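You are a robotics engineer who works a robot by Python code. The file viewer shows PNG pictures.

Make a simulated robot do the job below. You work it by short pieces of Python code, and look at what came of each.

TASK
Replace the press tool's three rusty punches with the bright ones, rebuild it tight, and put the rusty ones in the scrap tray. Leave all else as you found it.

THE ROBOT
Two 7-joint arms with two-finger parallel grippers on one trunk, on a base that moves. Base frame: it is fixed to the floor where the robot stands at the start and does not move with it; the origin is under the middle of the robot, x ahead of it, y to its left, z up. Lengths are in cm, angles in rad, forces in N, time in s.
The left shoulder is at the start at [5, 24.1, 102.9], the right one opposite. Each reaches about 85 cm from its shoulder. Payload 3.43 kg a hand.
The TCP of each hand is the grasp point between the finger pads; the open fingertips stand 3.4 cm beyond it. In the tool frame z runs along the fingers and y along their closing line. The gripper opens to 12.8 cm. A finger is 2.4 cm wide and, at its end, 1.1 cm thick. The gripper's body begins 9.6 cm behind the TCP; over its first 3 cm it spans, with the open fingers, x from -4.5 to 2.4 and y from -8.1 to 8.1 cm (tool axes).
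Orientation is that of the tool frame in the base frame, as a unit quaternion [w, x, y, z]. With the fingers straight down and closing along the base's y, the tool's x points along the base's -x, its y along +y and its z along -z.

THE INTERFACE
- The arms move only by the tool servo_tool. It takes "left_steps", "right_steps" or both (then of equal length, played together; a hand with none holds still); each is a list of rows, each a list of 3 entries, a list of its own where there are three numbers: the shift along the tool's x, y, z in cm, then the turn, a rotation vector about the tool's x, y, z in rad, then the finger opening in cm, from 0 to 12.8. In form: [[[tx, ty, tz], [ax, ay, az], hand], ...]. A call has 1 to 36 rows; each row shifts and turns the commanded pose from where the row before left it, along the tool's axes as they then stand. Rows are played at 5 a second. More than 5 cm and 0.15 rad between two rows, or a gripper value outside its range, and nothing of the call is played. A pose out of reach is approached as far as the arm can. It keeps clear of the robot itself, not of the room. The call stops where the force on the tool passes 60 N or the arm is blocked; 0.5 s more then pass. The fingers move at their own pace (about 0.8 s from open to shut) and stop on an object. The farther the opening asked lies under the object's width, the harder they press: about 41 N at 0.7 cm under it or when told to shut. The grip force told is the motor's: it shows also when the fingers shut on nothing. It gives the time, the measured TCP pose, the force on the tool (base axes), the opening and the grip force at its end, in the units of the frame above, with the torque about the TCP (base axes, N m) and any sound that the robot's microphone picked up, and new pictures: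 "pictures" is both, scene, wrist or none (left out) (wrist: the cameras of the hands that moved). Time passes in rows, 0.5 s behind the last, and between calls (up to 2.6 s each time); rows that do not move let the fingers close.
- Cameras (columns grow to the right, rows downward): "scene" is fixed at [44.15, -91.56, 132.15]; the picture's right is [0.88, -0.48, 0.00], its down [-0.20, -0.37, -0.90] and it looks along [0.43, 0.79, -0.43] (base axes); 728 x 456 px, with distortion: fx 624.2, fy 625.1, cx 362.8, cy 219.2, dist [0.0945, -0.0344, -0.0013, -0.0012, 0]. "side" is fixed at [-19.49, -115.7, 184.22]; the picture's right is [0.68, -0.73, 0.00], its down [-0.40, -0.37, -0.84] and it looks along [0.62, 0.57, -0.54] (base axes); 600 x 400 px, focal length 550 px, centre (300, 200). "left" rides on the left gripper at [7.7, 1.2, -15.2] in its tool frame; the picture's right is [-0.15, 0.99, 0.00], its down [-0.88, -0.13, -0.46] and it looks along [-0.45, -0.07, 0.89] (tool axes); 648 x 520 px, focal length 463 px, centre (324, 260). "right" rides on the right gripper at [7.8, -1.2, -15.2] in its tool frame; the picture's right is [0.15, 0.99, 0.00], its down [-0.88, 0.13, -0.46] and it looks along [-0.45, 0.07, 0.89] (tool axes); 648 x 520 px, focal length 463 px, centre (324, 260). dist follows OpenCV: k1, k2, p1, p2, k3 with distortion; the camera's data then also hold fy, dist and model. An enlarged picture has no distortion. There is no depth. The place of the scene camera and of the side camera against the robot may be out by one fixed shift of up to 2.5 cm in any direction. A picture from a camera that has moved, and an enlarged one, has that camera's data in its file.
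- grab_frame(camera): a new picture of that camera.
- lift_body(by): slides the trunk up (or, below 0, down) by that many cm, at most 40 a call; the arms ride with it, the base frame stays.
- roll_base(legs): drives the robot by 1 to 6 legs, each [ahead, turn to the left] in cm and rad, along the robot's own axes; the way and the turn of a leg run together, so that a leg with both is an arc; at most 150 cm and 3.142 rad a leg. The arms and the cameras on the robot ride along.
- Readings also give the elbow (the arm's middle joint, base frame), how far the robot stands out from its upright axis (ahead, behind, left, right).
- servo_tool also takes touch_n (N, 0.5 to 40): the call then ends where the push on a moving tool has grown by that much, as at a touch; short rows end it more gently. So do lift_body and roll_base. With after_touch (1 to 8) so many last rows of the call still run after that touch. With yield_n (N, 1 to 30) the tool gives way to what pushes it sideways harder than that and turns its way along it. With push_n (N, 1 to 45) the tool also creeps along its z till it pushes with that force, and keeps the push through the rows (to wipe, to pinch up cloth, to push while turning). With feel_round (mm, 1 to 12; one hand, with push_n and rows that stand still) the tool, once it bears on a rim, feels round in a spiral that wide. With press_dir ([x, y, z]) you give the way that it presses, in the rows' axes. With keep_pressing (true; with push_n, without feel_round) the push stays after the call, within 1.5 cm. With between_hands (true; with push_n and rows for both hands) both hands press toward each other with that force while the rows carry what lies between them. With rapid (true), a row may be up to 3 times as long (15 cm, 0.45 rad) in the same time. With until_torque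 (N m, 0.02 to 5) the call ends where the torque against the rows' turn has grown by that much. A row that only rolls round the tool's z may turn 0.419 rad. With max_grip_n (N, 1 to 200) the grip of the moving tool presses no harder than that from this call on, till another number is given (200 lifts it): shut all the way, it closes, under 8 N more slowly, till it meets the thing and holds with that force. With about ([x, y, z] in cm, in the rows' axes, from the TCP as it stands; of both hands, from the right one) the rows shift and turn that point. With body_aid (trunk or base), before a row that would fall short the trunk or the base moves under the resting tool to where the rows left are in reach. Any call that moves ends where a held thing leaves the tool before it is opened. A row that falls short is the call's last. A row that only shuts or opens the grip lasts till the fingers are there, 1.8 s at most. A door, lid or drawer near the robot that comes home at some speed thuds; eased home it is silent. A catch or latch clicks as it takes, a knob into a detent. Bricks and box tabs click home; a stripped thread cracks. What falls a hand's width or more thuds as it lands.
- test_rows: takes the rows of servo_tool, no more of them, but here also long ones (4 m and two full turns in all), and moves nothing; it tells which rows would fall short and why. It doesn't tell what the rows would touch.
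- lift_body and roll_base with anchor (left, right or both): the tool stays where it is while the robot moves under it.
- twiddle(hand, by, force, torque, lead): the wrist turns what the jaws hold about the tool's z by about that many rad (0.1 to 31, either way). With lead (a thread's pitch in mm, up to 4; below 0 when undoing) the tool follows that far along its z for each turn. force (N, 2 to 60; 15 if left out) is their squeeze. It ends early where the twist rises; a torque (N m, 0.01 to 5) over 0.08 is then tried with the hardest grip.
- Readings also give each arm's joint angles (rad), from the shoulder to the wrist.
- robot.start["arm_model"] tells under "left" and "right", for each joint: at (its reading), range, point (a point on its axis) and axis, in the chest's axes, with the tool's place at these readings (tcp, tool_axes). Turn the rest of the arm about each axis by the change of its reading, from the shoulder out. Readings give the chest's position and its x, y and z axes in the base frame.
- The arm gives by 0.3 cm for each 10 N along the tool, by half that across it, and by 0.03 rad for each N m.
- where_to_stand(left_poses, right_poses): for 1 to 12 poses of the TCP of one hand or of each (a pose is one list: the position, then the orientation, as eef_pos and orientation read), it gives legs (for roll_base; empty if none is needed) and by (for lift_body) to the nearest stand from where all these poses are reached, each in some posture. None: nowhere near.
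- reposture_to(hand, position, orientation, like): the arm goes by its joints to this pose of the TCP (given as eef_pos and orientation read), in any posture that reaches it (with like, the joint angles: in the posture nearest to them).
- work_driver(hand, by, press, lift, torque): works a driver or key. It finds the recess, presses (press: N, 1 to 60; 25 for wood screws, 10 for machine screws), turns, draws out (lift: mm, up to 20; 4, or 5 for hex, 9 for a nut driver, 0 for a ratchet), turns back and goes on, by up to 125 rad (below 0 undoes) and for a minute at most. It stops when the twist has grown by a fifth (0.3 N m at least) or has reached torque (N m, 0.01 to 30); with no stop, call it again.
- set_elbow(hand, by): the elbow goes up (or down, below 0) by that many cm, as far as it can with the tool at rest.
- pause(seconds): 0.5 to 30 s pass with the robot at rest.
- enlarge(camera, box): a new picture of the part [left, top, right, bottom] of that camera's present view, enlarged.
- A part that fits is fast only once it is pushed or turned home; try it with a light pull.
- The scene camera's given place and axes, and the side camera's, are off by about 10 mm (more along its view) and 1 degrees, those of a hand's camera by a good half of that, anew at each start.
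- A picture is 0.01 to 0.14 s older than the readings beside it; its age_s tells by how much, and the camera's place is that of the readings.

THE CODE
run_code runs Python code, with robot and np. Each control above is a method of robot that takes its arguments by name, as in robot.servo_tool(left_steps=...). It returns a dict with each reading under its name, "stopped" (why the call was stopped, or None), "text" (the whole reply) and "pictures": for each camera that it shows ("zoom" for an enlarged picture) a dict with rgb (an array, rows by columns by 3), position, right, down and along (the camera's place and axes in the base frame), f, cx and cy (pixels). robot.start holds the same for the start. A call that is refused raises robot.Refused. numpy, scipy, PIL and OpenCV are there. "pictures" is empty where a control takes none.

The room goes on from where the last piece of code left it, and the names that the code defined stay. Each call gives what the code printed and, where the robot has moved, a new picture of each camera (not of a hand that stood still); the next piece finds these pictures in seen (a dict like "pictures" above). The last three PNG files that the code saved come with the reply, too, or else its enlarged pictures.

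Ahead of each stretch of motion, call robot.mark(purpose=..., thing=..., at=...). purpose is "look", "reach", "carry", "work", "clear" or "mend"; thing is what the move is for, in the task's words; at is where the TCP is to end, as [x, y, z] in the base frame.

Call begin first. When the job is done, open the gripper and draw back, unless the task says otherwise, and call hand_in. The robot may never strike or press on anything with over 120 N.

Request:
begin()

```text
The code runs in /workdir/runs/start0.
clock: 0.0
left_eef_pos: [43.97, 2.84, 112.7]
left_orientation: [0.0, -0.001, 1.0, 0.0]
left_wrist_force: [-0.6, -0.3, 0.4]
left_wrist_torque: [-0.02, 0.0, 0.03]
left_gripper_width: 12.81
left_grasp_force: 0.0
left_joint angles: [2.258, 0.094, -1.527, 0.988, -1.016, 2.011, -2.101]
left_elbow: [29.0, 24.8, 122.67]
right_eef_pos: [37.2, -28.76, 115.09]
right_orientation: [-0.001, 0.0, 1.0, -0.002]
right_wrist_force: [0.2, -0.6, 0.8]
right_wrist_torque: [-0.03, -0.02, 0.0]
right_gripper_width: 12.76
right_grasp_force: 0.2
right_joint angles: [-0.227, 2.501, 0.745, 1.452, -0.66, 1.897, -2.623]
right_elbow: [12.26, -41.5, 127.58]
trunk travel left (down, up): [-20.0, 20.1]
robot x, y, heading: [0.21, -0.22, 0.003]
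stands out: [48.6, 28.0, 31.4, 49.0]
chest position: [0.09, -0.04, 102.88]
chest axes: [[1.0, 0.0, 0.0], [0.0, 1.0, 0.0], [0.0, 0.0, 1.0]]
at 0 s; pictures: scene, right, left, side
```

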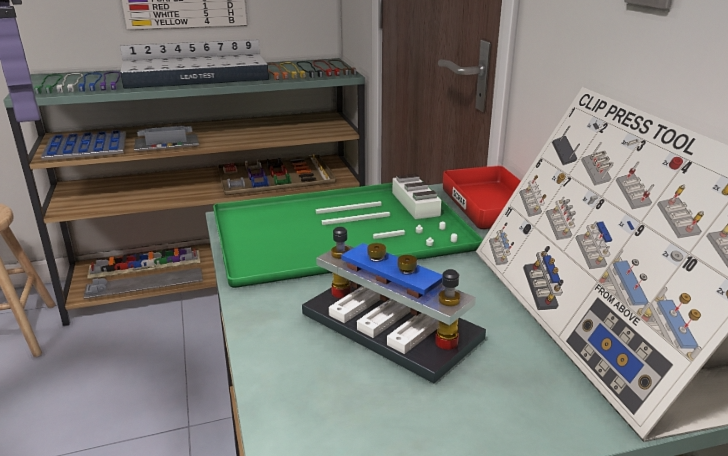

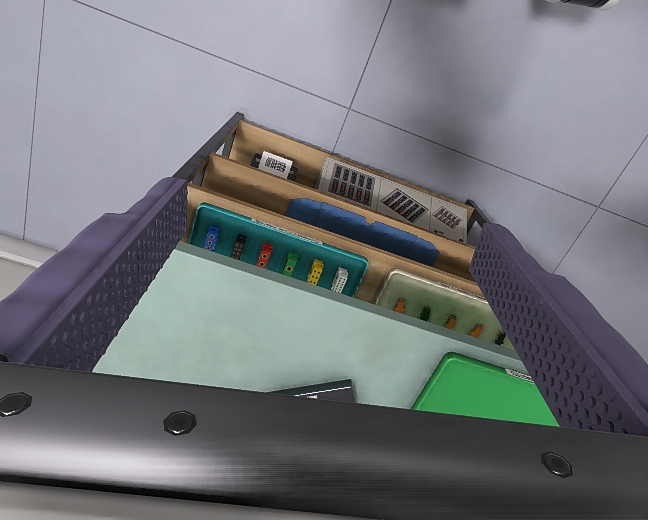

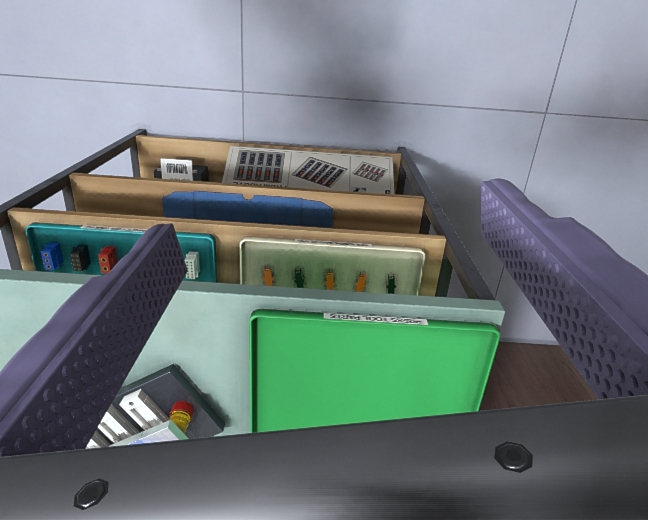

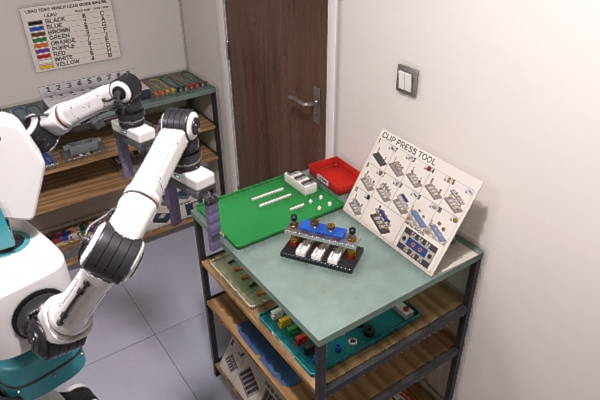

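```python
import numpy as np
from PIL import Image
def save(p,name):
    Image.fromarray(np.asarray(p['rgb']).astype(np.uint8)).save(name)
print(robot.start.keys())
for k,p in robot.start['pictures'].items():
    print(k,{a:b for a,b in p.items() if a!='rgb'})
print(robot.start['arm_model'])
r=robot.enlarge(camera='scene',box=[480,80,728,280]); save(r['pictures']['zoom'],'a.png')
print({a:b for a,b in r['pictures']['zoom'].items() if a!='rgb'}, r['pictures']['zoom']['rgb'].shape)
r=robot.enlarge(camera='scene',box=[520,230,728,440]); save(r['pictures']['zoom'],'b.png')
r=robot.enlarge(camera='scene',box=[290,210,500,390]); save(r['pictures']['zoom'],'c.png')
```

```text
dict_keys(['stopped', 'text', 'clock', 'left_eef_pos', 'left_orientation', 'left_wrist_force', 'left_wrist_torque', 'left_gripper_width', 'left_grasp_force', 'left_joint angles', 'left_elbow', 'right_eef_pos', 'right_orientation', 'right_wrist_force', 'right_wrist_torque', 'right_gripper_width', 'right_grasp_force', 'right_joint angles', 'right_elbow', 'trunk travel left (down, up)', 'robot x, y, heading', 'stands out', 'chest position', 'chest axes', 'pictures', 'arm_model'])
scene {'position': array([ 44.15, -91.56, 132.15]), 'right': array([ 0.8773, -0.4799,  0.    ]), 'down': array([-0.2045, -0.3738, -0.9047]), 'along': array([ 0.4342,  0.7937, -0.4261]), 'f': 624.2, 'cx': 362.8, 'cy': 219.2, 'fy': 625.1, 'dist': array([ 0.0945, -0.0344, -0.0013, -0.0012,  0.    ]), 'model': 'radial', 'age_s': 0.089}
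right {'position': array([ 29.26, -30.05, 130.38]), 'right': array([-1.456e-01,  9.893e-01, -1.000e-04]), 'down': array([0.8797, 0.1296, 0.4574]), 'along': array([ 0.4526,  0.0665, -0.8893]), 'f': 463.1, 'cx': 324.0, 'cy': 260.0, 'age_s': 0.108}
left {'position': array([ 36.31,   3.95, 127.95]), 'right': array([ 0.1446,  0.9895, -0.0012]), 'down': array([ 0.8808, -0.1282,  0.4558]), 'along': array([ 0.4508, -0.0668, -0.8901]), 'f': 463.1, 'cx': 324.0, 'cy': 260.0, 'age_s': 0.09}
side {'position': array([ -19.49, -115.7 ,  184.22]), 'right': array([ 0.6793, -0.7338,  0.    ]), 'down': array([-0.3958, -0.3664, -0.8421]), 'along': array([ 0.618 ,  0.5721, -0.5393]), 'f': 549.5, 'cx': 300.0, 'cy': 200.0, 'age_s': 0.1}
{'left': {'at': [2.25863, 0.0939, -1.52681, 0.98838, -1.01578, 2.00992, -2.10207], 'range': [[-1.15192, 2.96706], [-0.40143, 2.56563], [-2.56563, 2.56563], [0.03491, 2.51327], [-2.86234, 2.86234], [-2.00713, 2.00713], [-3.00197, 3.00197]], 'point': [[5.0, 17.68, 0.0], [5.0, 24.12, 0.0], [12.15, 24.99, 5.88], [28.93, 25.03, 19.78], [34.59, 18.8, 24.82], [43.98, 2.91, 33.51], [43.98, 2.91, 28.01]], 'axis': [[0.0, -1.0, 0.0], [-0.6349, 0.0, 0.7726], [-0.7692, -0.0938, -0.6321], [0.6374, -0.0438, -0.7692], [-0.4603, 0.779, -0.4258], [0.8611, 0.5085, -0.0004], [0.0, 0.0008, 1.0]], 'slides': [False, False, False, False, False, False, False], 'tcp': [43.98, 2.89, 9.91], 'tool_axes': [[-1.0, -0.0022, 0.0], [-0.0022, 1.0, -0.0008], [0.0, -0.0008, -1.0]]}, 'right': {'at': [-0.22724, 2.50158, 0.74613, 1.45159, -0.66043, 1.89717, -2.6241], 'range': [[-1.15192, 2.96706], [-0.40143, 2.56563], [-2.56563, 2.56563], [0.03491, 2.51327], [-2.86234, 2.86234], [-2.00713, 2.00713], [-3.00197, 3.00197]], 'point': [[5.0, -17.67, 0.0], [5.0, -24.11, 0.0], [6.68, -29.67, 7.27], [12.22,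 -41.54, 24.69], [20.28, -38.35, 29.26], [37.06, -28.77, 35.81], [37.06, -28.77, 30.31]], 'axis': [[0.0, -1.0, 0.0], [-0.9743, 0.0, 0.2253], [0.1807, -0.5972, 0.7815], [-0.5625, 0.5891, 0.5802], [0.8226, 0.4695, 0.3208], [-0.4954, 0.8687, -0.0011], [0.0007, -0.0009, -1.0]], 'slides': [False, False, False, False, False, False, False], 'tcp': [37.08, -28.79, 12.21], 'tool_axes': [[-1.0, -0.0007, -0.0007], [-0.0007, 1.0, -0.0009], [0.0007, -0.0009, -1.0]]}}
{'position': array([ 44.15, -91.56, 132.15]), 'right': array([ 0.8773, -0.4799,  0.    ]), 'down': array([-0.2045, -0.3738, -0.9047]), 'along': array([ 0.4342,  0.7937, -0.4261]), 'f': 1426.3, 'cx': -139.0, 'cy': 314.9, 'age_s': 0.089} (453, 728, 3)
at 0 s; pictures: a.png, b.png, c.png
```

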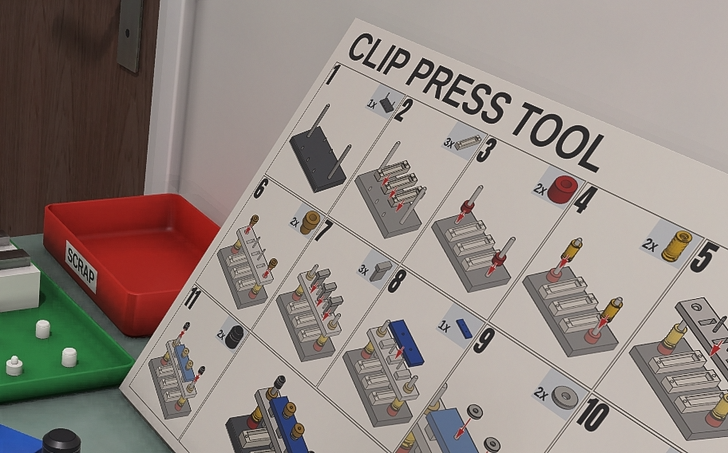

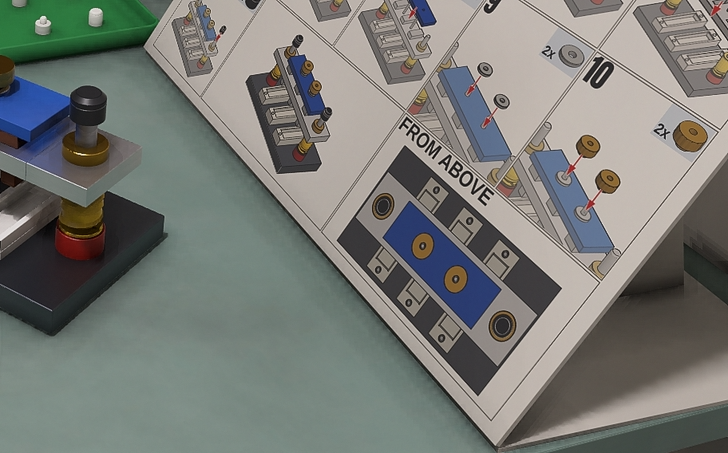

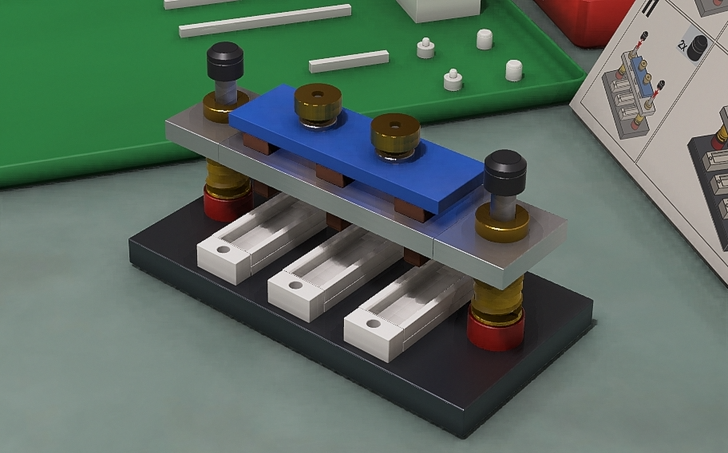

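```python
r=robot.enlarge(camera='scene',box=[540,170,660,280]); save(r['pictures']['zoom'],'a.png')
r=robot.enlarge(camera='scene',box=[350,165,480,255]); save(r['pictures']['zoom'],'b.png')
r=robot.enlarge(camera='side',box=[340,120,490,280]); save(r['pictures']['zoom'],'c.png')
```

```text
at 0 s; pictures: a.png, b.png, c.png
```

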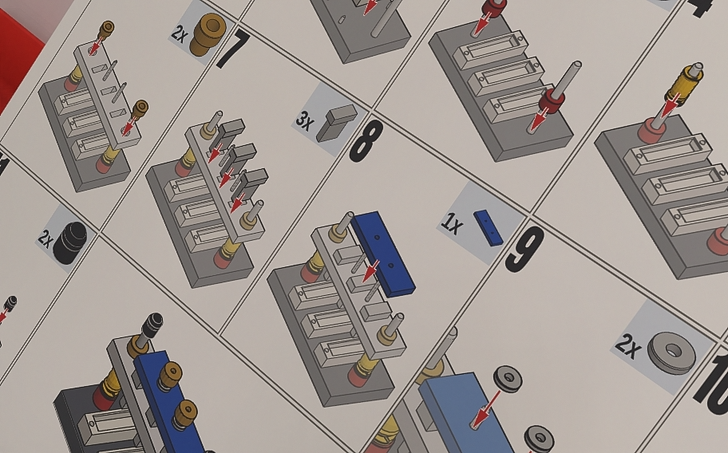

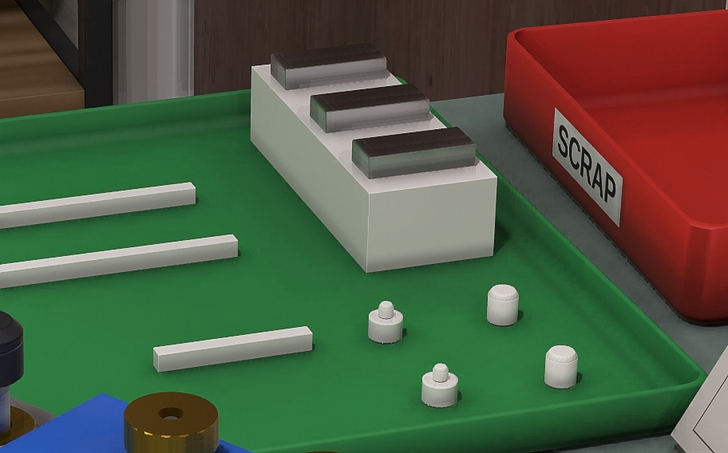

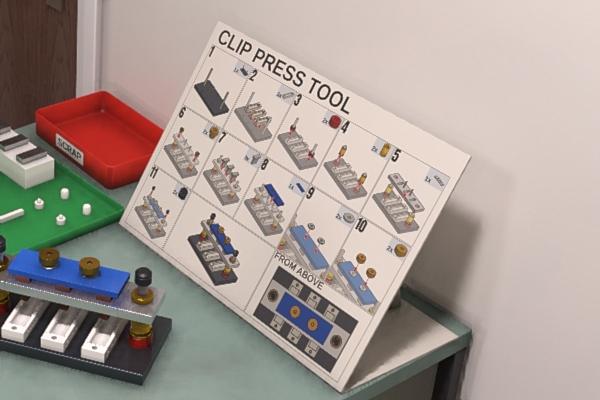

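```python
r=robot.enlarge(camera='scene',box=[335,225,456,300]); save(r['pictures']['zoom'],'a.png')
r=robot.enlarge(camera='side',box=[270,205,375,280]); save(r['pictures']['zoom'],'b.png')
r=robot.enlarge(camera='side',box=[245,150,365,225]); save(r['pictures']['zoom'],'c.png')
```

```text
at 0 s; pictures: a.png, b.png, c.png
```

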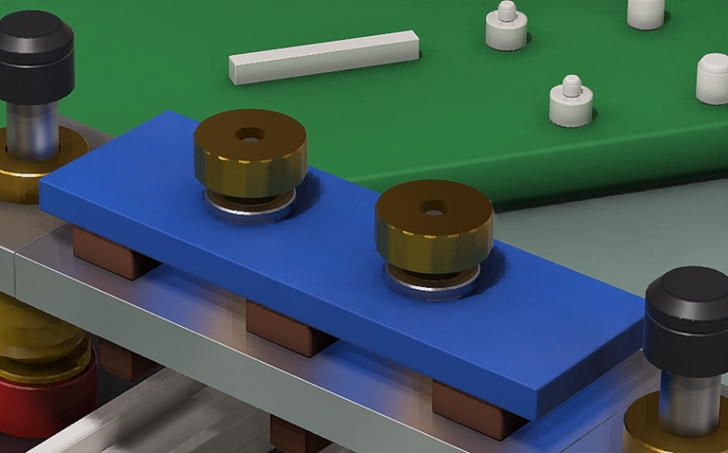

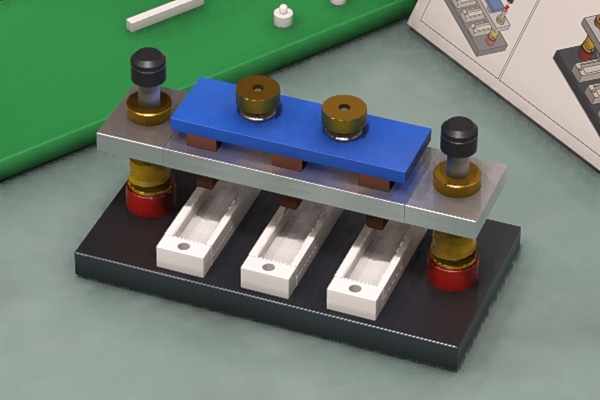

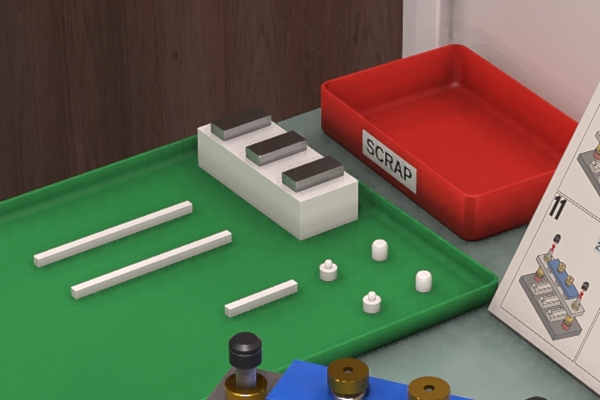

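```python
import cv2
from scipy.spatial.transform import Rotation as Rot
np.set_printoptions(precision=3,suppress=True,linewidth=160)
def ray(c,u,v):
    fy=c.get('fy',c['f'])
    if c.get('dist') is not None:
        K=np.array([[c['f'],0,c['cx']],[0,fy,c['cy']],[0,0,1]])
        x,y=cv2.undistortPoints(np.array([[[u,v]]],float),K,np.array(c['dist']))[0,0]
    else:
        x=(u-c['cx'])/c['f']; y=(v-c['cy'])/fy
    d=np.array(c['along'])+x*np.array(c['right'])+y*np.array(c['down'])
    return np.array(c['position'],float),d/np.linalg.norm(d)
def proj(c,P):
    P=np.asarray(P,float)-np.array(c['position'])
    z=P@np.array(c['along']); x=P@np.array(c['right'])/z; y=P@np.array(c['down'])/z
    if c.get('dist') is not None:
        k1,k2,p1,p2,k3=c['dist']; r2=x*x+y*y; k=1+k1*r2+k2*r2*r2+k3*r2**3
        x,y=x*k+2*p1*x*y+p2*(r2+2*x*x), y*k+p1*(r2+2*y*y)+2*p2*x*y
    return np.stack([c['f']*x+c['cx'],c.get('fy',c['f'])*y+c['cy']],-1)
def tri(*obs):
    A=np.zeros((3,3));b=np.zeros(3);rs=[]
    for c,u,v in obs:
        o,d=ray(c,u,v); M=np.eye(3)-np.outer(d,d); A+=M;b+=M@o; rs.append((o,M))
    P=np.linalg.solve(A,b)
    return P,np.array([np.linalg.norm(M@(P-o)) for o,M in rs])
def onz(c,u,v,z):
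    o,d=ray(c,u,v); return o+d*(z-o[2])/d[2]
def zoom(cam,box,name=None):
    p=robot.enlarge(camera=cam,box=box)['pictures']['zoom']
    if name: save(p,name)
    return p
S1=zoom('scene',[290,210,500,390]); D1=zoom('side',[270,205,375,280])
S2=zoom('scene',[350,165,480,255]); D2=zoom('side',[245,150,365,225])
S3=zoom('scene',[335,225,456,300])
for n,a,b in [('nutA',(S3,250,134),(D1,258,87)),('nutB',(S3,433,207),(D1,344,107)),
 ('capA',(S1,225,50),(D1,148,55)),('capB',(S1,505,159),(D1,459,125)),
 ('blue near A',(S3,40,177),(D1,172,119)),('blue far A',(S3,168,111),(D1,201,77)),('blue near B',(S3,538,393),(D1,407,169)),('blue far B',(S3,655,298),(D1,431,126)),
 ('base near A',(S1,129,240),(D1,76,253)),('base near B',(S1,463,411),(D1,458,348)),('base far B',(S1,593,299),(D1,520,227)),('base near B bot',(S1,463,438),(D1,458,371)),
 ('top near B',(S1,504,270),(D1,479,219)),('top near A',(S1,166,121),(D1,98,131)),('top far B',(S1,568,219),(D1,504,164)),
 ('pin1',(S2,386,303),(D2,328,261)),('pin2',(S2,440,366),(D2,372,293)),('peg1',(S2,503,290),(D2,379,243)),('peg2',(S2,561,352),(D2,423,274)),
 ('rack near top',(S2,369,193),(D2,303,203)),('rack near bot',(S2,366,271),(D2,303,237)),('rack r top',(S2,496,176),(D2,358,181)),('rack far top',(S2,251,67),(D2,198,127)),
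 ('short l',(S2,156,349),(D2,227,306)),('short r',(S2,310,329),(D2,295,283)),
 ('long1 r',(S2,193,185),(D2,190,203)),('long2 r',(S2,236,237),(D2,230,233)),
 ('scrap l',(S2,508,33),(D2,322,83)),('scrap n',(S2,715,228),(D2,468,198))
 ]:
    print(n,*tri(a,b))
```

```text
nutA [ 79.175 -30.442  94.316] [0.751 0.751]
nutB [ 80.767 -35.167  94.426] [0.744 0.744]
capA [ 77.082 -24.252  94.593] [0.753 0.753]
capB [ 82.821 -41.304  95.1  ] [0.708 0.708]
blue near A [ 75.76  -27.25   92.549] [0.832 0.832]
blue far A [ 79.705 -25.81   92.58 ] [0.795 0.795]
blue near B [ 80.5   -39.702  92.622] [0.629 0.629]
blue far B [ 83.854 -38.705  93.253] [0.726 0.726]
base near A [ 71.334 -23.911  84.164] [0.832 0.832]
base near B [ 79.104 -44.578  84.258] [0.772 0.772]
base far B [ 88.806 -41.481  85.281] [0.846 0.846]
base near B bot [ 79.264 -44.528  82.562] [0.786 0.786]
top near B [ 81.223 -44.008  91.177] [0.648 0.648]
top near A [ 74.048 -23.214  90.593] [0.749 0.749]
top far B [ 86.328 -41.893  91.056] [0.781 0.781]
pin1 [ 97.471 -12.835  85.612] [0.928 0.928]
pin2 [ 96.406 -17.642  85.672] [0.895 0.895]
peg1 [101.321 -14.064  85.757] [0.923 0.923]
peg2 [100.31  -18.775  85.77 ] [0.883 0.883]
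rack near top [99.069 -9.142 87.896] [0.924 0.924]
rack near bot [99.457 -8.712 84.737] [0.83 0.83]
rack r top [103.612 -10.152  88.008] [0.913 0.913]
rack far top [102.12    3.726  87.522] [0.92 0.92]
short l [ 90.06  -10.427  84.562] [0.936 0.936]
short r [ 94.863 -12.223  84.915] [0.995 0.995]
long1 r [97.469  0.065 84.903] [1.003 1.003]
long2 r [96.426 -4.775 84.966] [0.999 0.999]
scrap l [111.483   0.249  88.472] [0.836 0.836]
scrap n [107.723 -16.745  87.66 ] [1.093 1.093]
at 0 s; pictures: 013_zoom.png, 014_zoom.png, 015_zoom.png
```

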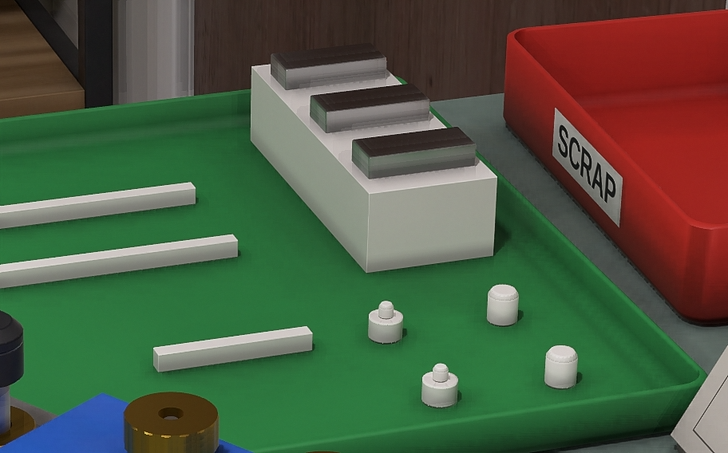

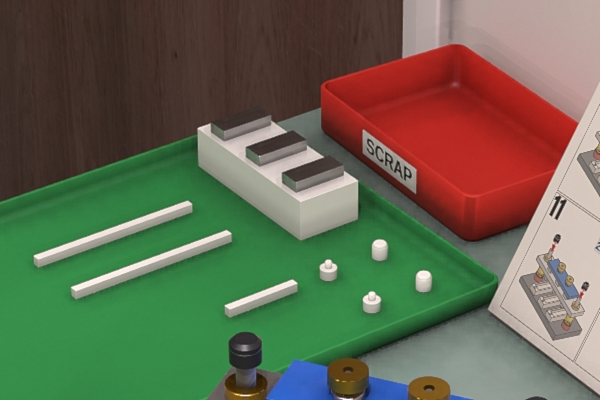

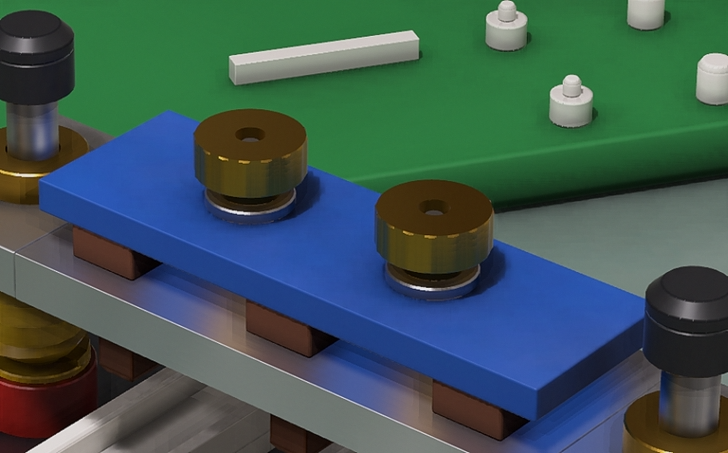

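```python
P0=robot.start['pictures']; SC,SD,L0,R0=P0['scene'],P0['side'],P0['left'],P0['right']
for z in (82,83,84):
    print(z)
    print(' side', onz(SD,192,213,z),onz(SD,317,340,z),onz(SD,485,250,z))
    print(' scene',onz(SC,207,213,z),onz(SC,243,455,z),onz(SC,642,440,z),onz(SC,476,254,z))
    print(' left',onz(L0,503,308,z),onz(L0,0,277,z), 'base corner',onz(L0,175,366,z+1.6),'tray',onz(L0,252,312,z+1.2),onz(L0,499,326,z+1.2))
    print(' right',onz(R0,176,247,z),onz(R0,500,350,z),onz(R0,94,372,z),'base corner',onz(R0,352,380,z+1.6),'tray',onz(R0,447,353,z+1.2))
print('board top l',tri((SC,583,88),(SD,384,128)),'bot r',tri((SC,642,440),(SD,432,277)),'bot l',tri((SC,476,254),(SD,343,210)))
print('base corner',tri((L0,175,366),(R0,352,380)),tri((L0,175,366),(R0,352,380),(S1,129,240),(D1,76,253)))
print('tray corner',tri((L0,252,312),(R0,447,353)))
a=zoom('left',[60,290,300,470],'a.png');b=zoom('side',[170,150,500,400],'b.png')
```

```text
82
 side [67.358 13.652 82.   ] [ 53.485 -53.861  82.   ] [115.053 -67.287  82.   ]
 scene [70.431 18.576 82.   ] [ 56.804 -42.543  82.   ] [ 94.883 -60.673  82.   ] [105.372 -19.329  82.   ]
 left [68.892 20.426 82.   ] [ 56.426 -36.274  82.   ] base corner [ 70.524 -19.457  83.6  ] tray [64.439 -8.59  83.2  ] [70.511 19.607 83.2  ]
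 right [ 54.704 -43.635  82.   ] [63.604 -1.784 82.   ] [ 75.095 -54.5    82.   ] base corner [ 70.029 -20.346  83.6  ] tray [64.201 -9.031 83.2  ]
83
 side [66.508 12.386 83.   ] [ 52.771 -54.466  83.   ] [113.737 -67.76   83.   ]
 scene [69.907 16.38  83.   ] [ 56.552 -43.521  83.   ] [ 93.871 -61.289  83.   ] [104.151 -20.769  83.   ]
 left [68.183 20.067 83.   ] [ 55.988 -35.398  83.   ] base corner [ 69.752 -18.929  84.6  ] tray [63.811 -8.31  84.2  ] [69.747 19.257 84.2  ]
 right [ 54.178 -43.354  83.   ] [62.895 -2.368 83.   ] [ 74.147 -53.994  83.   ] base corner [ 69.158 -20.553  84.6  ] tray [63.46  -9.476 84.2  ]
84
 side [65.659 11.121 84.   ] [ 52.057 -55.071  84.   ] [112.42  -68.234  84.   ]
 scene [69.383 14.184 84.   ] [ 56.3   -44.498  84.   ] [ 92.86  -61.905  84.   ] [102.93  -22.209  84.   ]
 left [67.474 19.709 84.   ] [ 55.55  -34.523  84.   ] base corner [ 68.981 -18.401  85.6  ] tray [63.182 -8.03  85.2  ] [68.982 18.907 85.2  ]
 right [ 53.652 -43.073  84.   ] [62.185 -2.952 84.   ] [ 73.2   -53.489  84.   ] base corner [ 68.286 -20.76   85.6  ] tray [62.719 -9.922 85.2  ]
board top l (array([113.734, -28.545, 110.639]), array([0.316, 0.316])) bot r (array([ 91.605, -62.796,  84.406]), array([0.688, 0.688])) bot l (array([100.87 , -24.02 ,  84.688]), array([0.774, 0.774]))
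base corner (array([ 71.339, -20.074,  82.312]), array([0.142, 0.142])) (array([ 72.855, -20.566,  81.27 ]), array([0.485, 0.98 , 1.221, 1.319]))
tray corner (array([64.748, -8.745, 82.577]), array([0.07, 0.07]))
at 0 s; pictures: a.png, b.png
```

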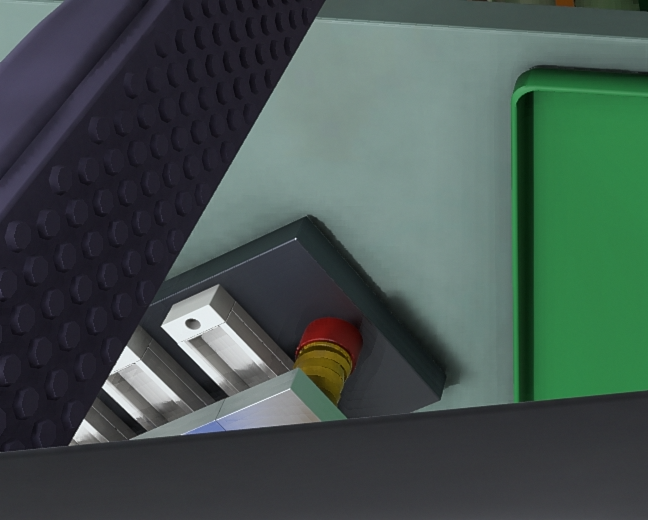

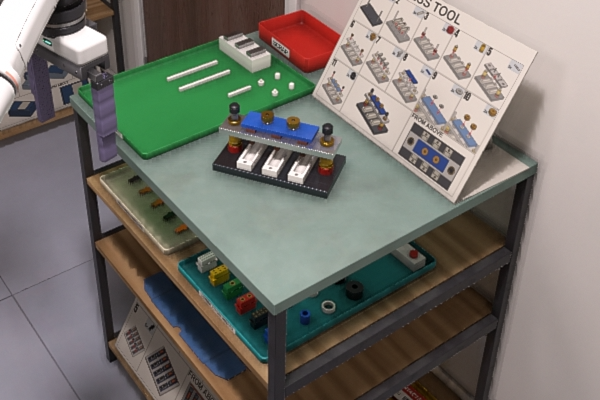

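```python
def Rdown(psi):
    return (Rot.from_euler('z',psi)*Rot.from_matrix(np.diag([-1.,1,-1])))
def q_of(R):
    x,y,z,w=R.as_quat(); return [float(w),float(x),float(y),float(z)]
def R_of(q): return Rot.from_quat([q[1],q[2],q[3],q[0]])
def pose(p,psi): return [float(a) for a in p]+q_of(Rdown(psi))
d=np.radians
for ps in (0,180):
  poses=[pose([79,-25,93],d(-71+ps)),pose([82.5,-35,93],d(-71+ps)),pose([82.5,-35,103],d(-71+ps)),pose([98,-10,86],d(-102+ps)),pose([97,-15,86],d(-102+ps)),pose([104,5,88],d(-102+ps)),pose([102,-5,88],d(-102+ps)),pose([102,-5,98],d(-102+ps))]
  for extra in ([],[pose([112,-5,90],d(-102+ps))]):
    for h in ('left','right'):
        try:
            r=robot.where_to_stand(**{h+'_poses':poses+extra}); print(ps,len(extra),h,r['text'])
        except Exception as e: print(e)
a=zoom('side',[0,200,240,400],'a.png')
a=zoom('right',[480,0,648,100],'b.png')
```

```text
0 0 left legs: [[0.0, -0.244], [30.92, 0.0], [0.0, -0.803]]
by: 10.0
0 0 right legs: [[0.0, 0.38], [40.39, 0.0], [0.0, 0.143]]
by: 10.0
0 1 left legs: [[0.0, 0.38], [40.39, 0.0], [0.0, -1.951]]
by: 10.0
0 1 right legs: [[0.0, 0.38], [40.39, 0.0], [0.0, 0.667]]
by: 10.0
180 0 left legs: [[0.0, -0.244], [30.92, 0.0], [0.0, -0.803]]
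by: 10.0
180 0 right legs: [[0.0, 0.38], [40.39, 0.0], [0.0, 0.143]]
by: 10.0
180 1 left legs: [[0.0, 0.38], [40.39, 0.0], [0.0, -1.951]]
by: 10.0
180 1 right legs: [[0.0, 0.38], [40.39, 0.0], [0.0, 0.667]]
by: 10.0
at 0 s; pictures: scene, side, a.png, b.png
```

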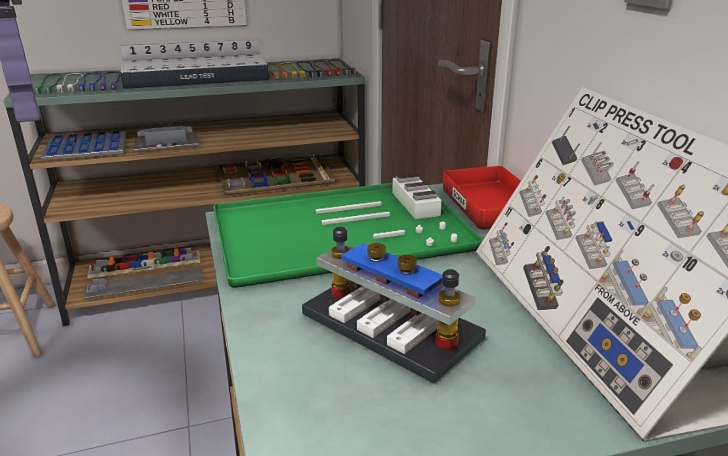

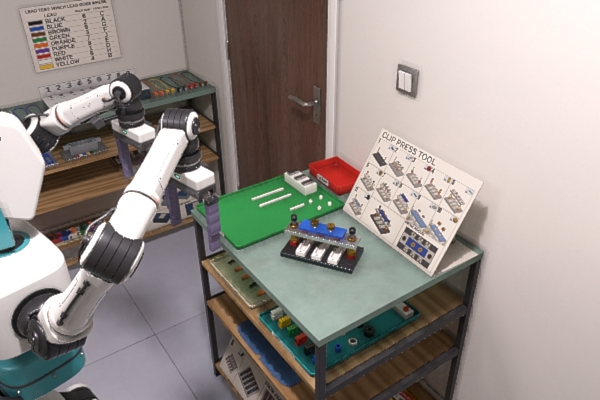

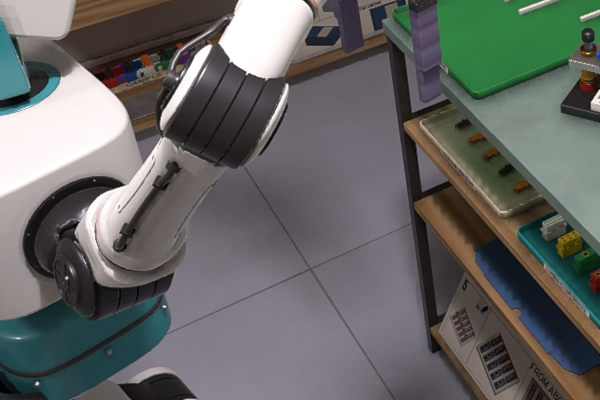

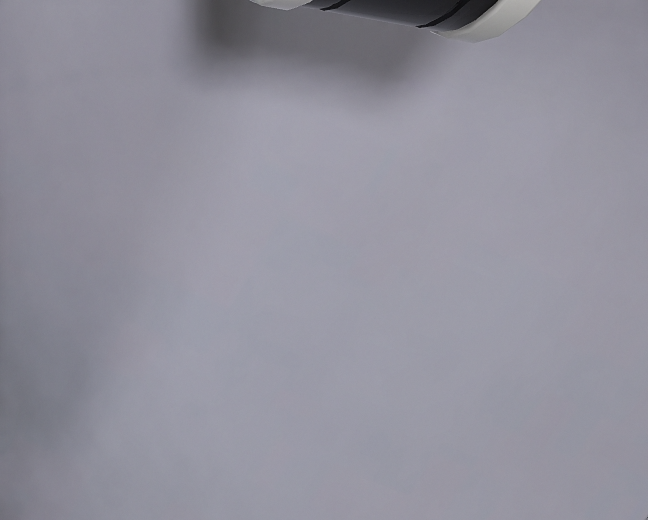

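```python
print(onz(R0,590,8,10),onz(R0,590,8,5),onz(R0,550,0,10),onz(SD,75,388,10),onz(SD,75,388,20),tri((R0,603,5),(SD,68,388)))
nrm=np.array([np.cos(-0.21),np.sin(-0.21)])
def end_of(legs,x=0,y=0,h=0):
    for a,t in legs:
        if abs(t)<1e-6: x+=a*np.cos(h); y+=a*np.sin(h)
        else:
            x+=a/t*(np.sin(h+t)-np.sin(h)); y-=a/t*(np.cos(h+t)-np.cos(h)); h+=t
    return np.array([x,y,h])
for h in ('left','right'):
  for p in ([100,-10,88],[105,-10,88],[108,-5,88],[111,-5,88],[114,-5,88],[108,-20,95],[112,-20,105]):
    r=robot.where_to_stand(**{h+'_poses':[pose(p,d(78)),pose([82,-35,93],d(109))]})
    if r.get('legs') is not None:
        e=end_of(r['legs']); print(h,p,e,'edge dist',62.8-e[:2]@nrm,r['by'])
    else: print(h,p,r['text'])
```

```text
[17.655 29.621 10.   ] [17.173 32.1    5.   ] [17.46 20.   10.  ] [23.557 41.633 10.   ] [21.086 32.602 20.   ] (array([17.682, 22.576, 31.299]), array([1.624, 1.624]))
left [100, -10, 88] [30.004 -7.47  -1.047] edge dist 31.89787003842012 0.0
left [105, -10, 88] [ 29.994 -15.01   -1.047] edge dist 30.33612898072174 0.0
left [108, -5, 88] [37.509 14.981 -1.571] edge dist 29.2383059711444 10.0
left [111, -5, 88] [37.509 14.981 -1.571] edge dist 29.2383059711444 10.0
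left [114, -5, 88] [37.509 14.981 -1.571] edge dist 29.2383059711444 10.0
left [108, -20, 95] [ 29.994 -15.01   -1.047] edge dist 30.33612898072174 10.0
left [112, -20, 105] [ 75.003 -89.993   0.   ] edge dist -29.314966818797572 20.0
right [100, -10, 88] [37.509 14.981  0.523] edge dist 29.2383059711444 0.0
right [105, -10, 88] [37.509 14.981  1.047] edge dist 29.2383059711444 0.0
right [108, -5, 88] [37.509 14.981  1.047] edge dist 29.2383059711444 10.0
right [111, -5, 88] [37.509 14.981  1.047] edge dist 29.2383059711444 10.0
right [114, -5, 88] [37.509 14.981  1.047] edge dist 29.2383059711444 10.0
right [108, -20, 95] [30.004 -7.47   1.048] edge dist 31.89787003842012 10.0
right [112, -20, 105] [97.47  45.056 -0.262] edge dist -23.13627465030507 10.0
at 0 s; pictures: scene, side
```

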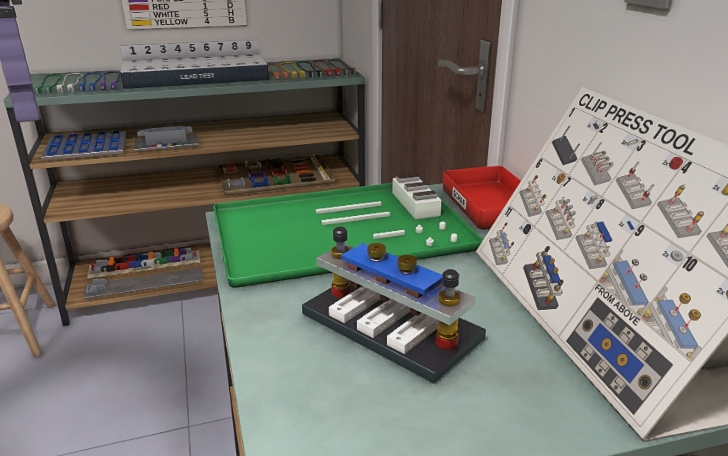

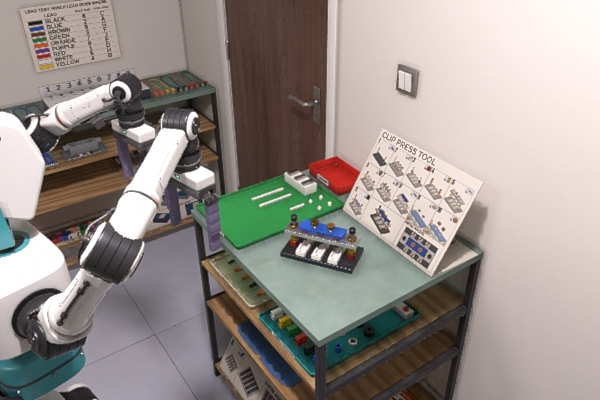

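```python
legs=[[16.5,0],[16.5,-1.15]]
print(end_of(legs))
robot.mark(purpose='reach',thing='press tool thumb nut',at=[80,-28,96])
r=robot.roll_base(legs=legs); print(r['text'])
if not r['stopped']:
    r=robot.lift_body(by=13); print(r['text'])
```

```text
[29.596 -8.487 -1.15 ]
clock: 4.5
left_eef_pos: [50.47, -47.13, 112.74]
left_orientation: [0.0, 0.538, 0.843, 0.001]
left_wrist_force: [-0.4, -0.3, 0.0]
left_wrist_torque: [-0.01, 0.01, 0.0]
left_gripper_width: 12.81
left_grasp_force: 0.0
left_joint angles: [2.258, 0.096, -1.525, 0.991, -1.016, 2.009, -2.101]
left_elbow: [64.42, -24.4, 122.71]
right_eef_pos: [18.71, -54.13, 115.1]
right_orientation: [0.0, 0.539, 0.842, 0.0]
right_wrist_force: [0.9, 0.4, 0.6]
right_wrist_torque: [0.03, 0.0, -0.03]
right_gripper_width: 12.76
right_grasp_force: 0.0
right_joint angles: [-0.229, 2.503, 0.747, 1.452, -0.66, 1.897, -2.623]
right_elbow: [-3.17, -36.97, 127.64]
trunk travel left (down, up): [-20.0, 20.1]
robot x, y, heading: [29.21, -8.32, -1.138]
stands out: [48.6, 28.0, 31.5, 48.9]
chest position: [29.4, -8.45, 102.8]
chest axes: [[0.4182, -0.9084, 0.0], [0.9084, 0.4182, 0.0], [0.0, 0.0, 1.0]]
clock: 6.6
left_eef_pos: [50.41, -47.15, 125.71]
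left_orientation: [0.0, 0.538, 0.843, 0.001]
left_wrist_force: [-0.4, 0.7, -0.4]
left_wrist_torque: [-0.03, 0.01, 0.01]
left_gripper_width: 12.81
left_grasp_force: 0.0
left_joint angles: [2.255, 0.098, -1.524, 0.995, -1.018, 2.009, -2.098]
left_elbow: [64.12, -24.17, 135.56]
right_eef_pos: [18.7, -54.21, 127.92]
right_orientation: [0.0, 0.54, 0.842, 0.0]
right_wrist_force: [0.8, -0.1, -0.5]
right_wrist_torque: [0.0, -0.02, -0.02]
right_gripper_width: 12.76
right_grasp_force: 0.0
right_joint angles: [-0.227, 2.503, 0.744, 1.452, -0.66, 1.895, -2.625]
right_elbow: [-3.3, -36.86, 140.7]
trunk travel left (down, up): [-33.0, 7.1]
robot x, y, heading: [29.22, -8.34, -1.138]
stands out: [48.6, 28.0, 31.5, 48.9]
chest position: [29.4, -8.37, 115.83]
chest axes: [[0.4179, -0.9085, -0.0001], [0.9085, 0.4179, 0.0001], [0.0, -0.0002, 1.0]]
at 7 s; pictures: scene, right, left, side
```

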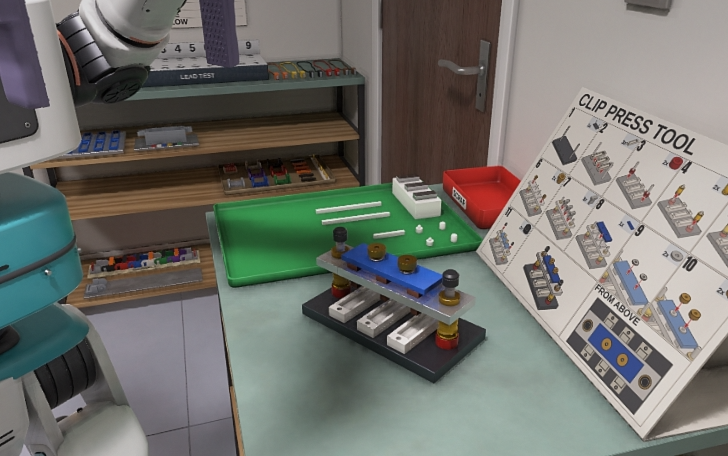

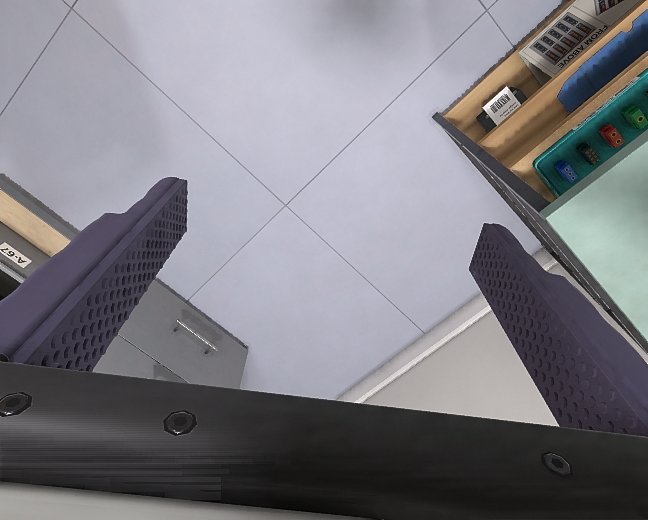

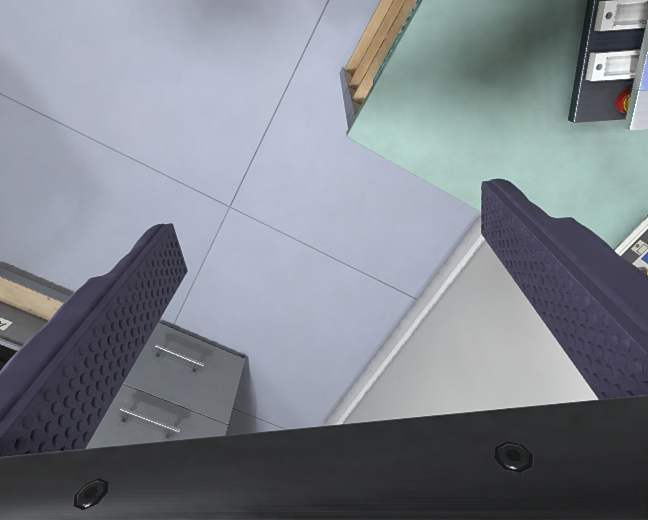

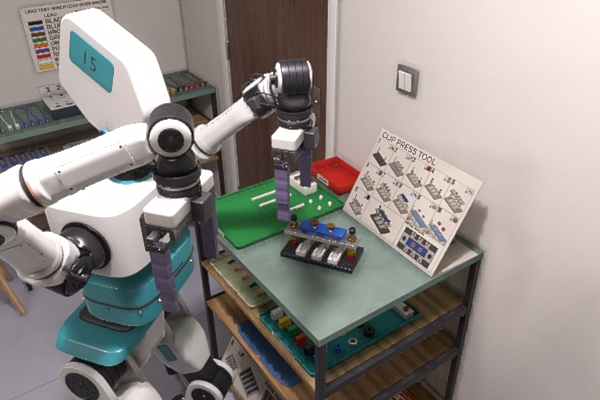

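```python
H='left'
state={}
def meas(r): return np.array(r[H+'_eef_pos'],float),R_of(r[H+'_orientation'])
def sync(r):
    p,R=meas(r); state.update(p=p,R=R,last=r)
def yaw_of(R):
    x=R.as_matrix()[:,0]; return np.arctan2(-x[1],-x[0])
sync(r); state['g']=12.8
def plan(wps,vmax=3.5,wmax=0.13,rnd=2.0,minrows=1):
    """wps: list of (p,R or None,g or None). rounded corners, eased ends"""
    P=[state['p']];Rs=[state['R']];G=[state['g']]
    for p,R,g in wps:
        P.append(np.array(p,float));Rs.append(Rs[-1] if R is None else R);G.append(G[-1] if g is None else g)
    pts=[]
    n=len(P)-1
    def at(i,t):
        rv=(Rs[i].inv()*Rs[i+1]).as_rotvec()
        return P[i]+(P[i+1]-P[i])*t,Rs[i]*Rot.from_rotvec(rv*t),G[i]+(G[i+1]-G[i])*t
    Ls=[max(np.linalg.norm(P[i+1]-P[i]),1e-6) for i in range(n)]
    for i in range(n):
        for t in np.linspace(0,1,60,endpoint=(i==n-1)):
            p,R,g=at(i,t); s=t*Ls[i]
            for j,ss in ((i,s),(i+1,s-Ls[i])):
                if 0<j<n:
                    rr=min(rnd,Ls[j-1]/2,Ls[j]/2)
                    if abs(ss)<rr and rr>1e-3:
                        u=(ss+rr)/(2*rr); a=P[j]-(P[j]-P[j-1])/Ls[j-1]*rr; b=P[j]+(P[j+1]-P[j])/Ls[j]*rr
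                        p=(1-u)**2*a+2*u*(1-u)*P[j]+u*u*b
            pts.append((p,R,g))
    c=[0]
    for a,b in zip(pts[:-1],pts[1:]):
        c.append(c[-1]+max(np.linalg.norm(b[0]-a[0])/vmax,(a[1].inv()*b[1]).magnitude()/wmax,1e-7))
    c=np.array(c);T=c[-1]
    N=max(minrows,1)
    while True:
        w=np.array([min(1,(k+1)/2.5,(N-k)/3.0) for k in range(N)])
        if T*w.max()/w.sum()<=1.0: break
        N+=1
    ts=np.cumsum(w)/w.sum()*T
    rows=[];p0,R0_=P[0],Rs[0]
    for t in ts:
        k=min(np.searchsorted(c,t),len(c)-1);k=max(k,1);u=min(1,(t-c[k-1])/(c[k]-c[k-1]))
        a,b=pts[k-1],pts[k]
        p=a[0]+(b[0]-a[0])*u;R=a[1]*Rot.from_rotvec((a[1].inv()*b[1]).as_rotvec()*u);g=a[2]+(b[2]-a[2])*u
        rows.append([R0_.inv().apply(p-p0).tolist(),(R0_.inv()*R).as_rotvec().tolist(),float(np.clip(g,0,12.8))]);p0,R0_=p,R
    return rows,(P[-1],Rs[-1],G[-1])
def report(r):
    p,R=meas(r)
    print('t',r['clock'],'stop',r['stopped'],'| p',p,'dp',p-state['p'],'yaw %.2f'%np.degrees(yaw_of(R)),'dR',(R*state['R'].inv()).as_rotvec(),'| F',r[H+'_wrist_force'],'T',r[H+'_wrist_torque'],'| w',r[H+'_gripper_width'],'gf',r[H+'_grasp_force'],'| j',r[H+'_joint angles'])
    extra=[l for l in r['text'].split('\n') if not (l.startswith('left_') or l.startswith('right_') or l.split(':')[0] in('clock','trunk travel left (down, up)','robot x, y, heading','stands out','chest position','chest axes'))]
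    if extra: print('  ',extra)
def play(rows,end=None,**kw):
    r=robot.servo_tool(**{H+'_steps':rows},**kw)
    if end is not None: state.update(p=end[0],R=end[1],g=end[2])
    state['last']=r
    report(r)
    if r['stopped'] or end is None: sync(r); state['g']=rows[-1][2]
    return r
def go(wps,vmax=3.5,wmax=0.13,rnd=2.0,minrows=1,hold=0,**kw):
    rows,end=plan(wps,vmax,wmax,rnd,minrows)
    rows+=[[[0,0,0],[0,0,0],end[2]]]*hold
    return play(rows,end,**kw)
def test(wps,**kw):
    rows,end=plan(wps,**kw); print(len(rows),robot.test_rows(**{H+'_steps':rows})['text'])
views={}
def snap(name,cam='left'):
    p=robot.grab_frame(camera=cam)['pictures'][cam]
    views[name]={'full':p,'meas':meas(state['last']),'cmd':(state['p'].copy(),state['R']),'z':{}}
    return p
def zm(name,key,box,fn=None,cam='left'):
    p=zoom(cam,[float(b) for b in box],fn); views[name]['z'][key]=p; return p
snap('v0')
zm('v0','tipL',[130,200,238,287]);zm('v0','tipR',[450,160,558,247])
test([([62,-40,118],Rdown(d(0)),None),([70,-35,112],Rdown(d(50)),None),([80,-28,100],Rdown(d(109)),None)])
r=go([([62,-40,118],Rdown(d(0)),None)])
snap('v1');
```

```text
26 every row is in reach
t 9.2 stop None | p [ 61.99 -39.97 117.98] dp [-0.01  0.03 -0.02] yaw -0.23 dR [-0.008  0.    -0.004] | F [-0.2, -0.5, 0.9] T [0.01, -0.02, 0.02] | w 12.81 gf 0.1 | j [2.414, 0.572, -1.913, 1.578, -0.885, 1.719, -1.068]
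   ["left joints allow a turn about the tool's z of: [2.094, -4.363]"]
at 9 s; pictures: scene, left, side, 048_zoom.png, 049_zoom.png
```

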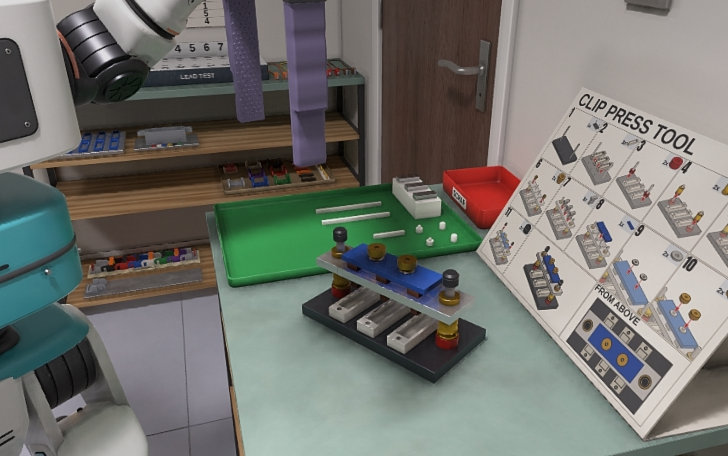

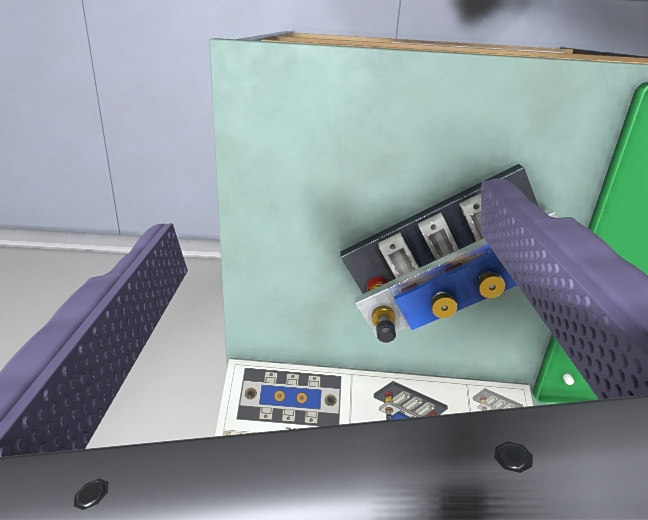

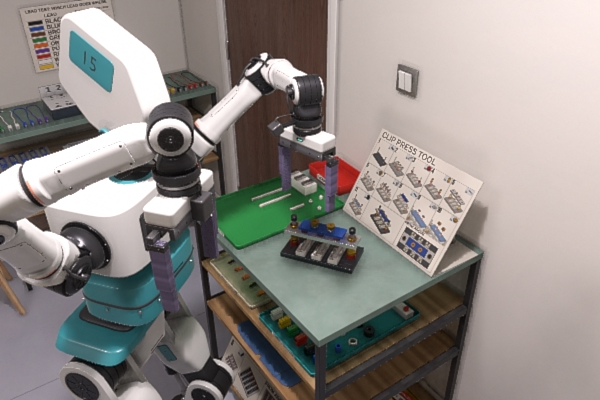

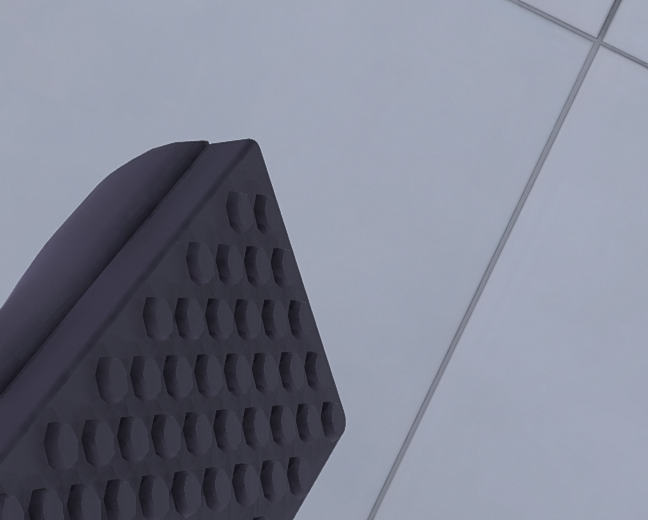

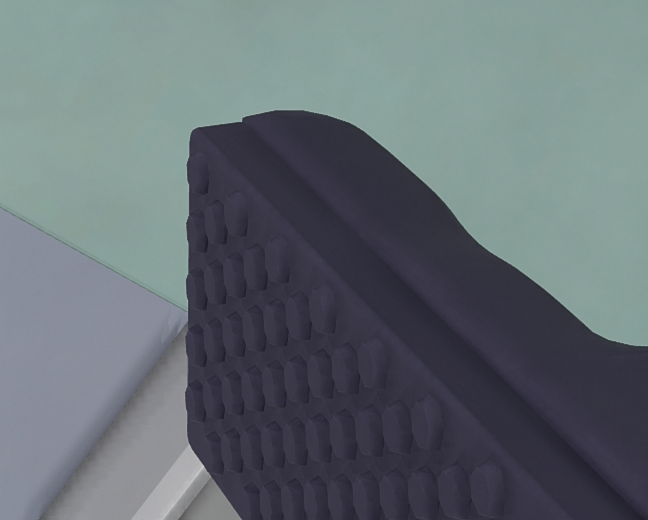

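```python
zm('v1','nuts',[405,250,513,337],'a.png');zm('v1','cap',[325,240,455,345],'b.png');zm('v1','board',[225,350,355,454],'c.png')
zm('v1','far',[470,145,578,232]);zm('v1','peg',[515,335,623,422]);zm('v1','corner',[170,10,278,97])
print({k:v for k,v in views['v1']['full'].items() if k!='rgb'})
print({k:v for k,v in views['v1']['z']['nuts'].items() if k!='rgb'})
```

```text
{'position': array([ 54.33, -38.78, 133.18]), 'right': array([ 0.147,  0.989, -0.007]), 'down': array([ 0.88 , -0.128,  0.456]), 'along': array([ 0.451, -0.073, -0.89 ]), 'f': 463.1, 'cx': 324.0, 'cy': 260.0, 'age_s': 0.101}
{'position': array([ 54.33, -38.78, 133.18]), 'right': array([ 0.147,  0.989, -0.007]), 'down': array([ 0.88 , -0.128,  0.456]), 'along': array([ 0.451, -0.073, -0.89 ]), 'f': 2767.8, 'cx': -482.9, 'cy': 59.8, 'age_s': 0.101}
at 9 s; pictures: a.png, b.png, c.png
```

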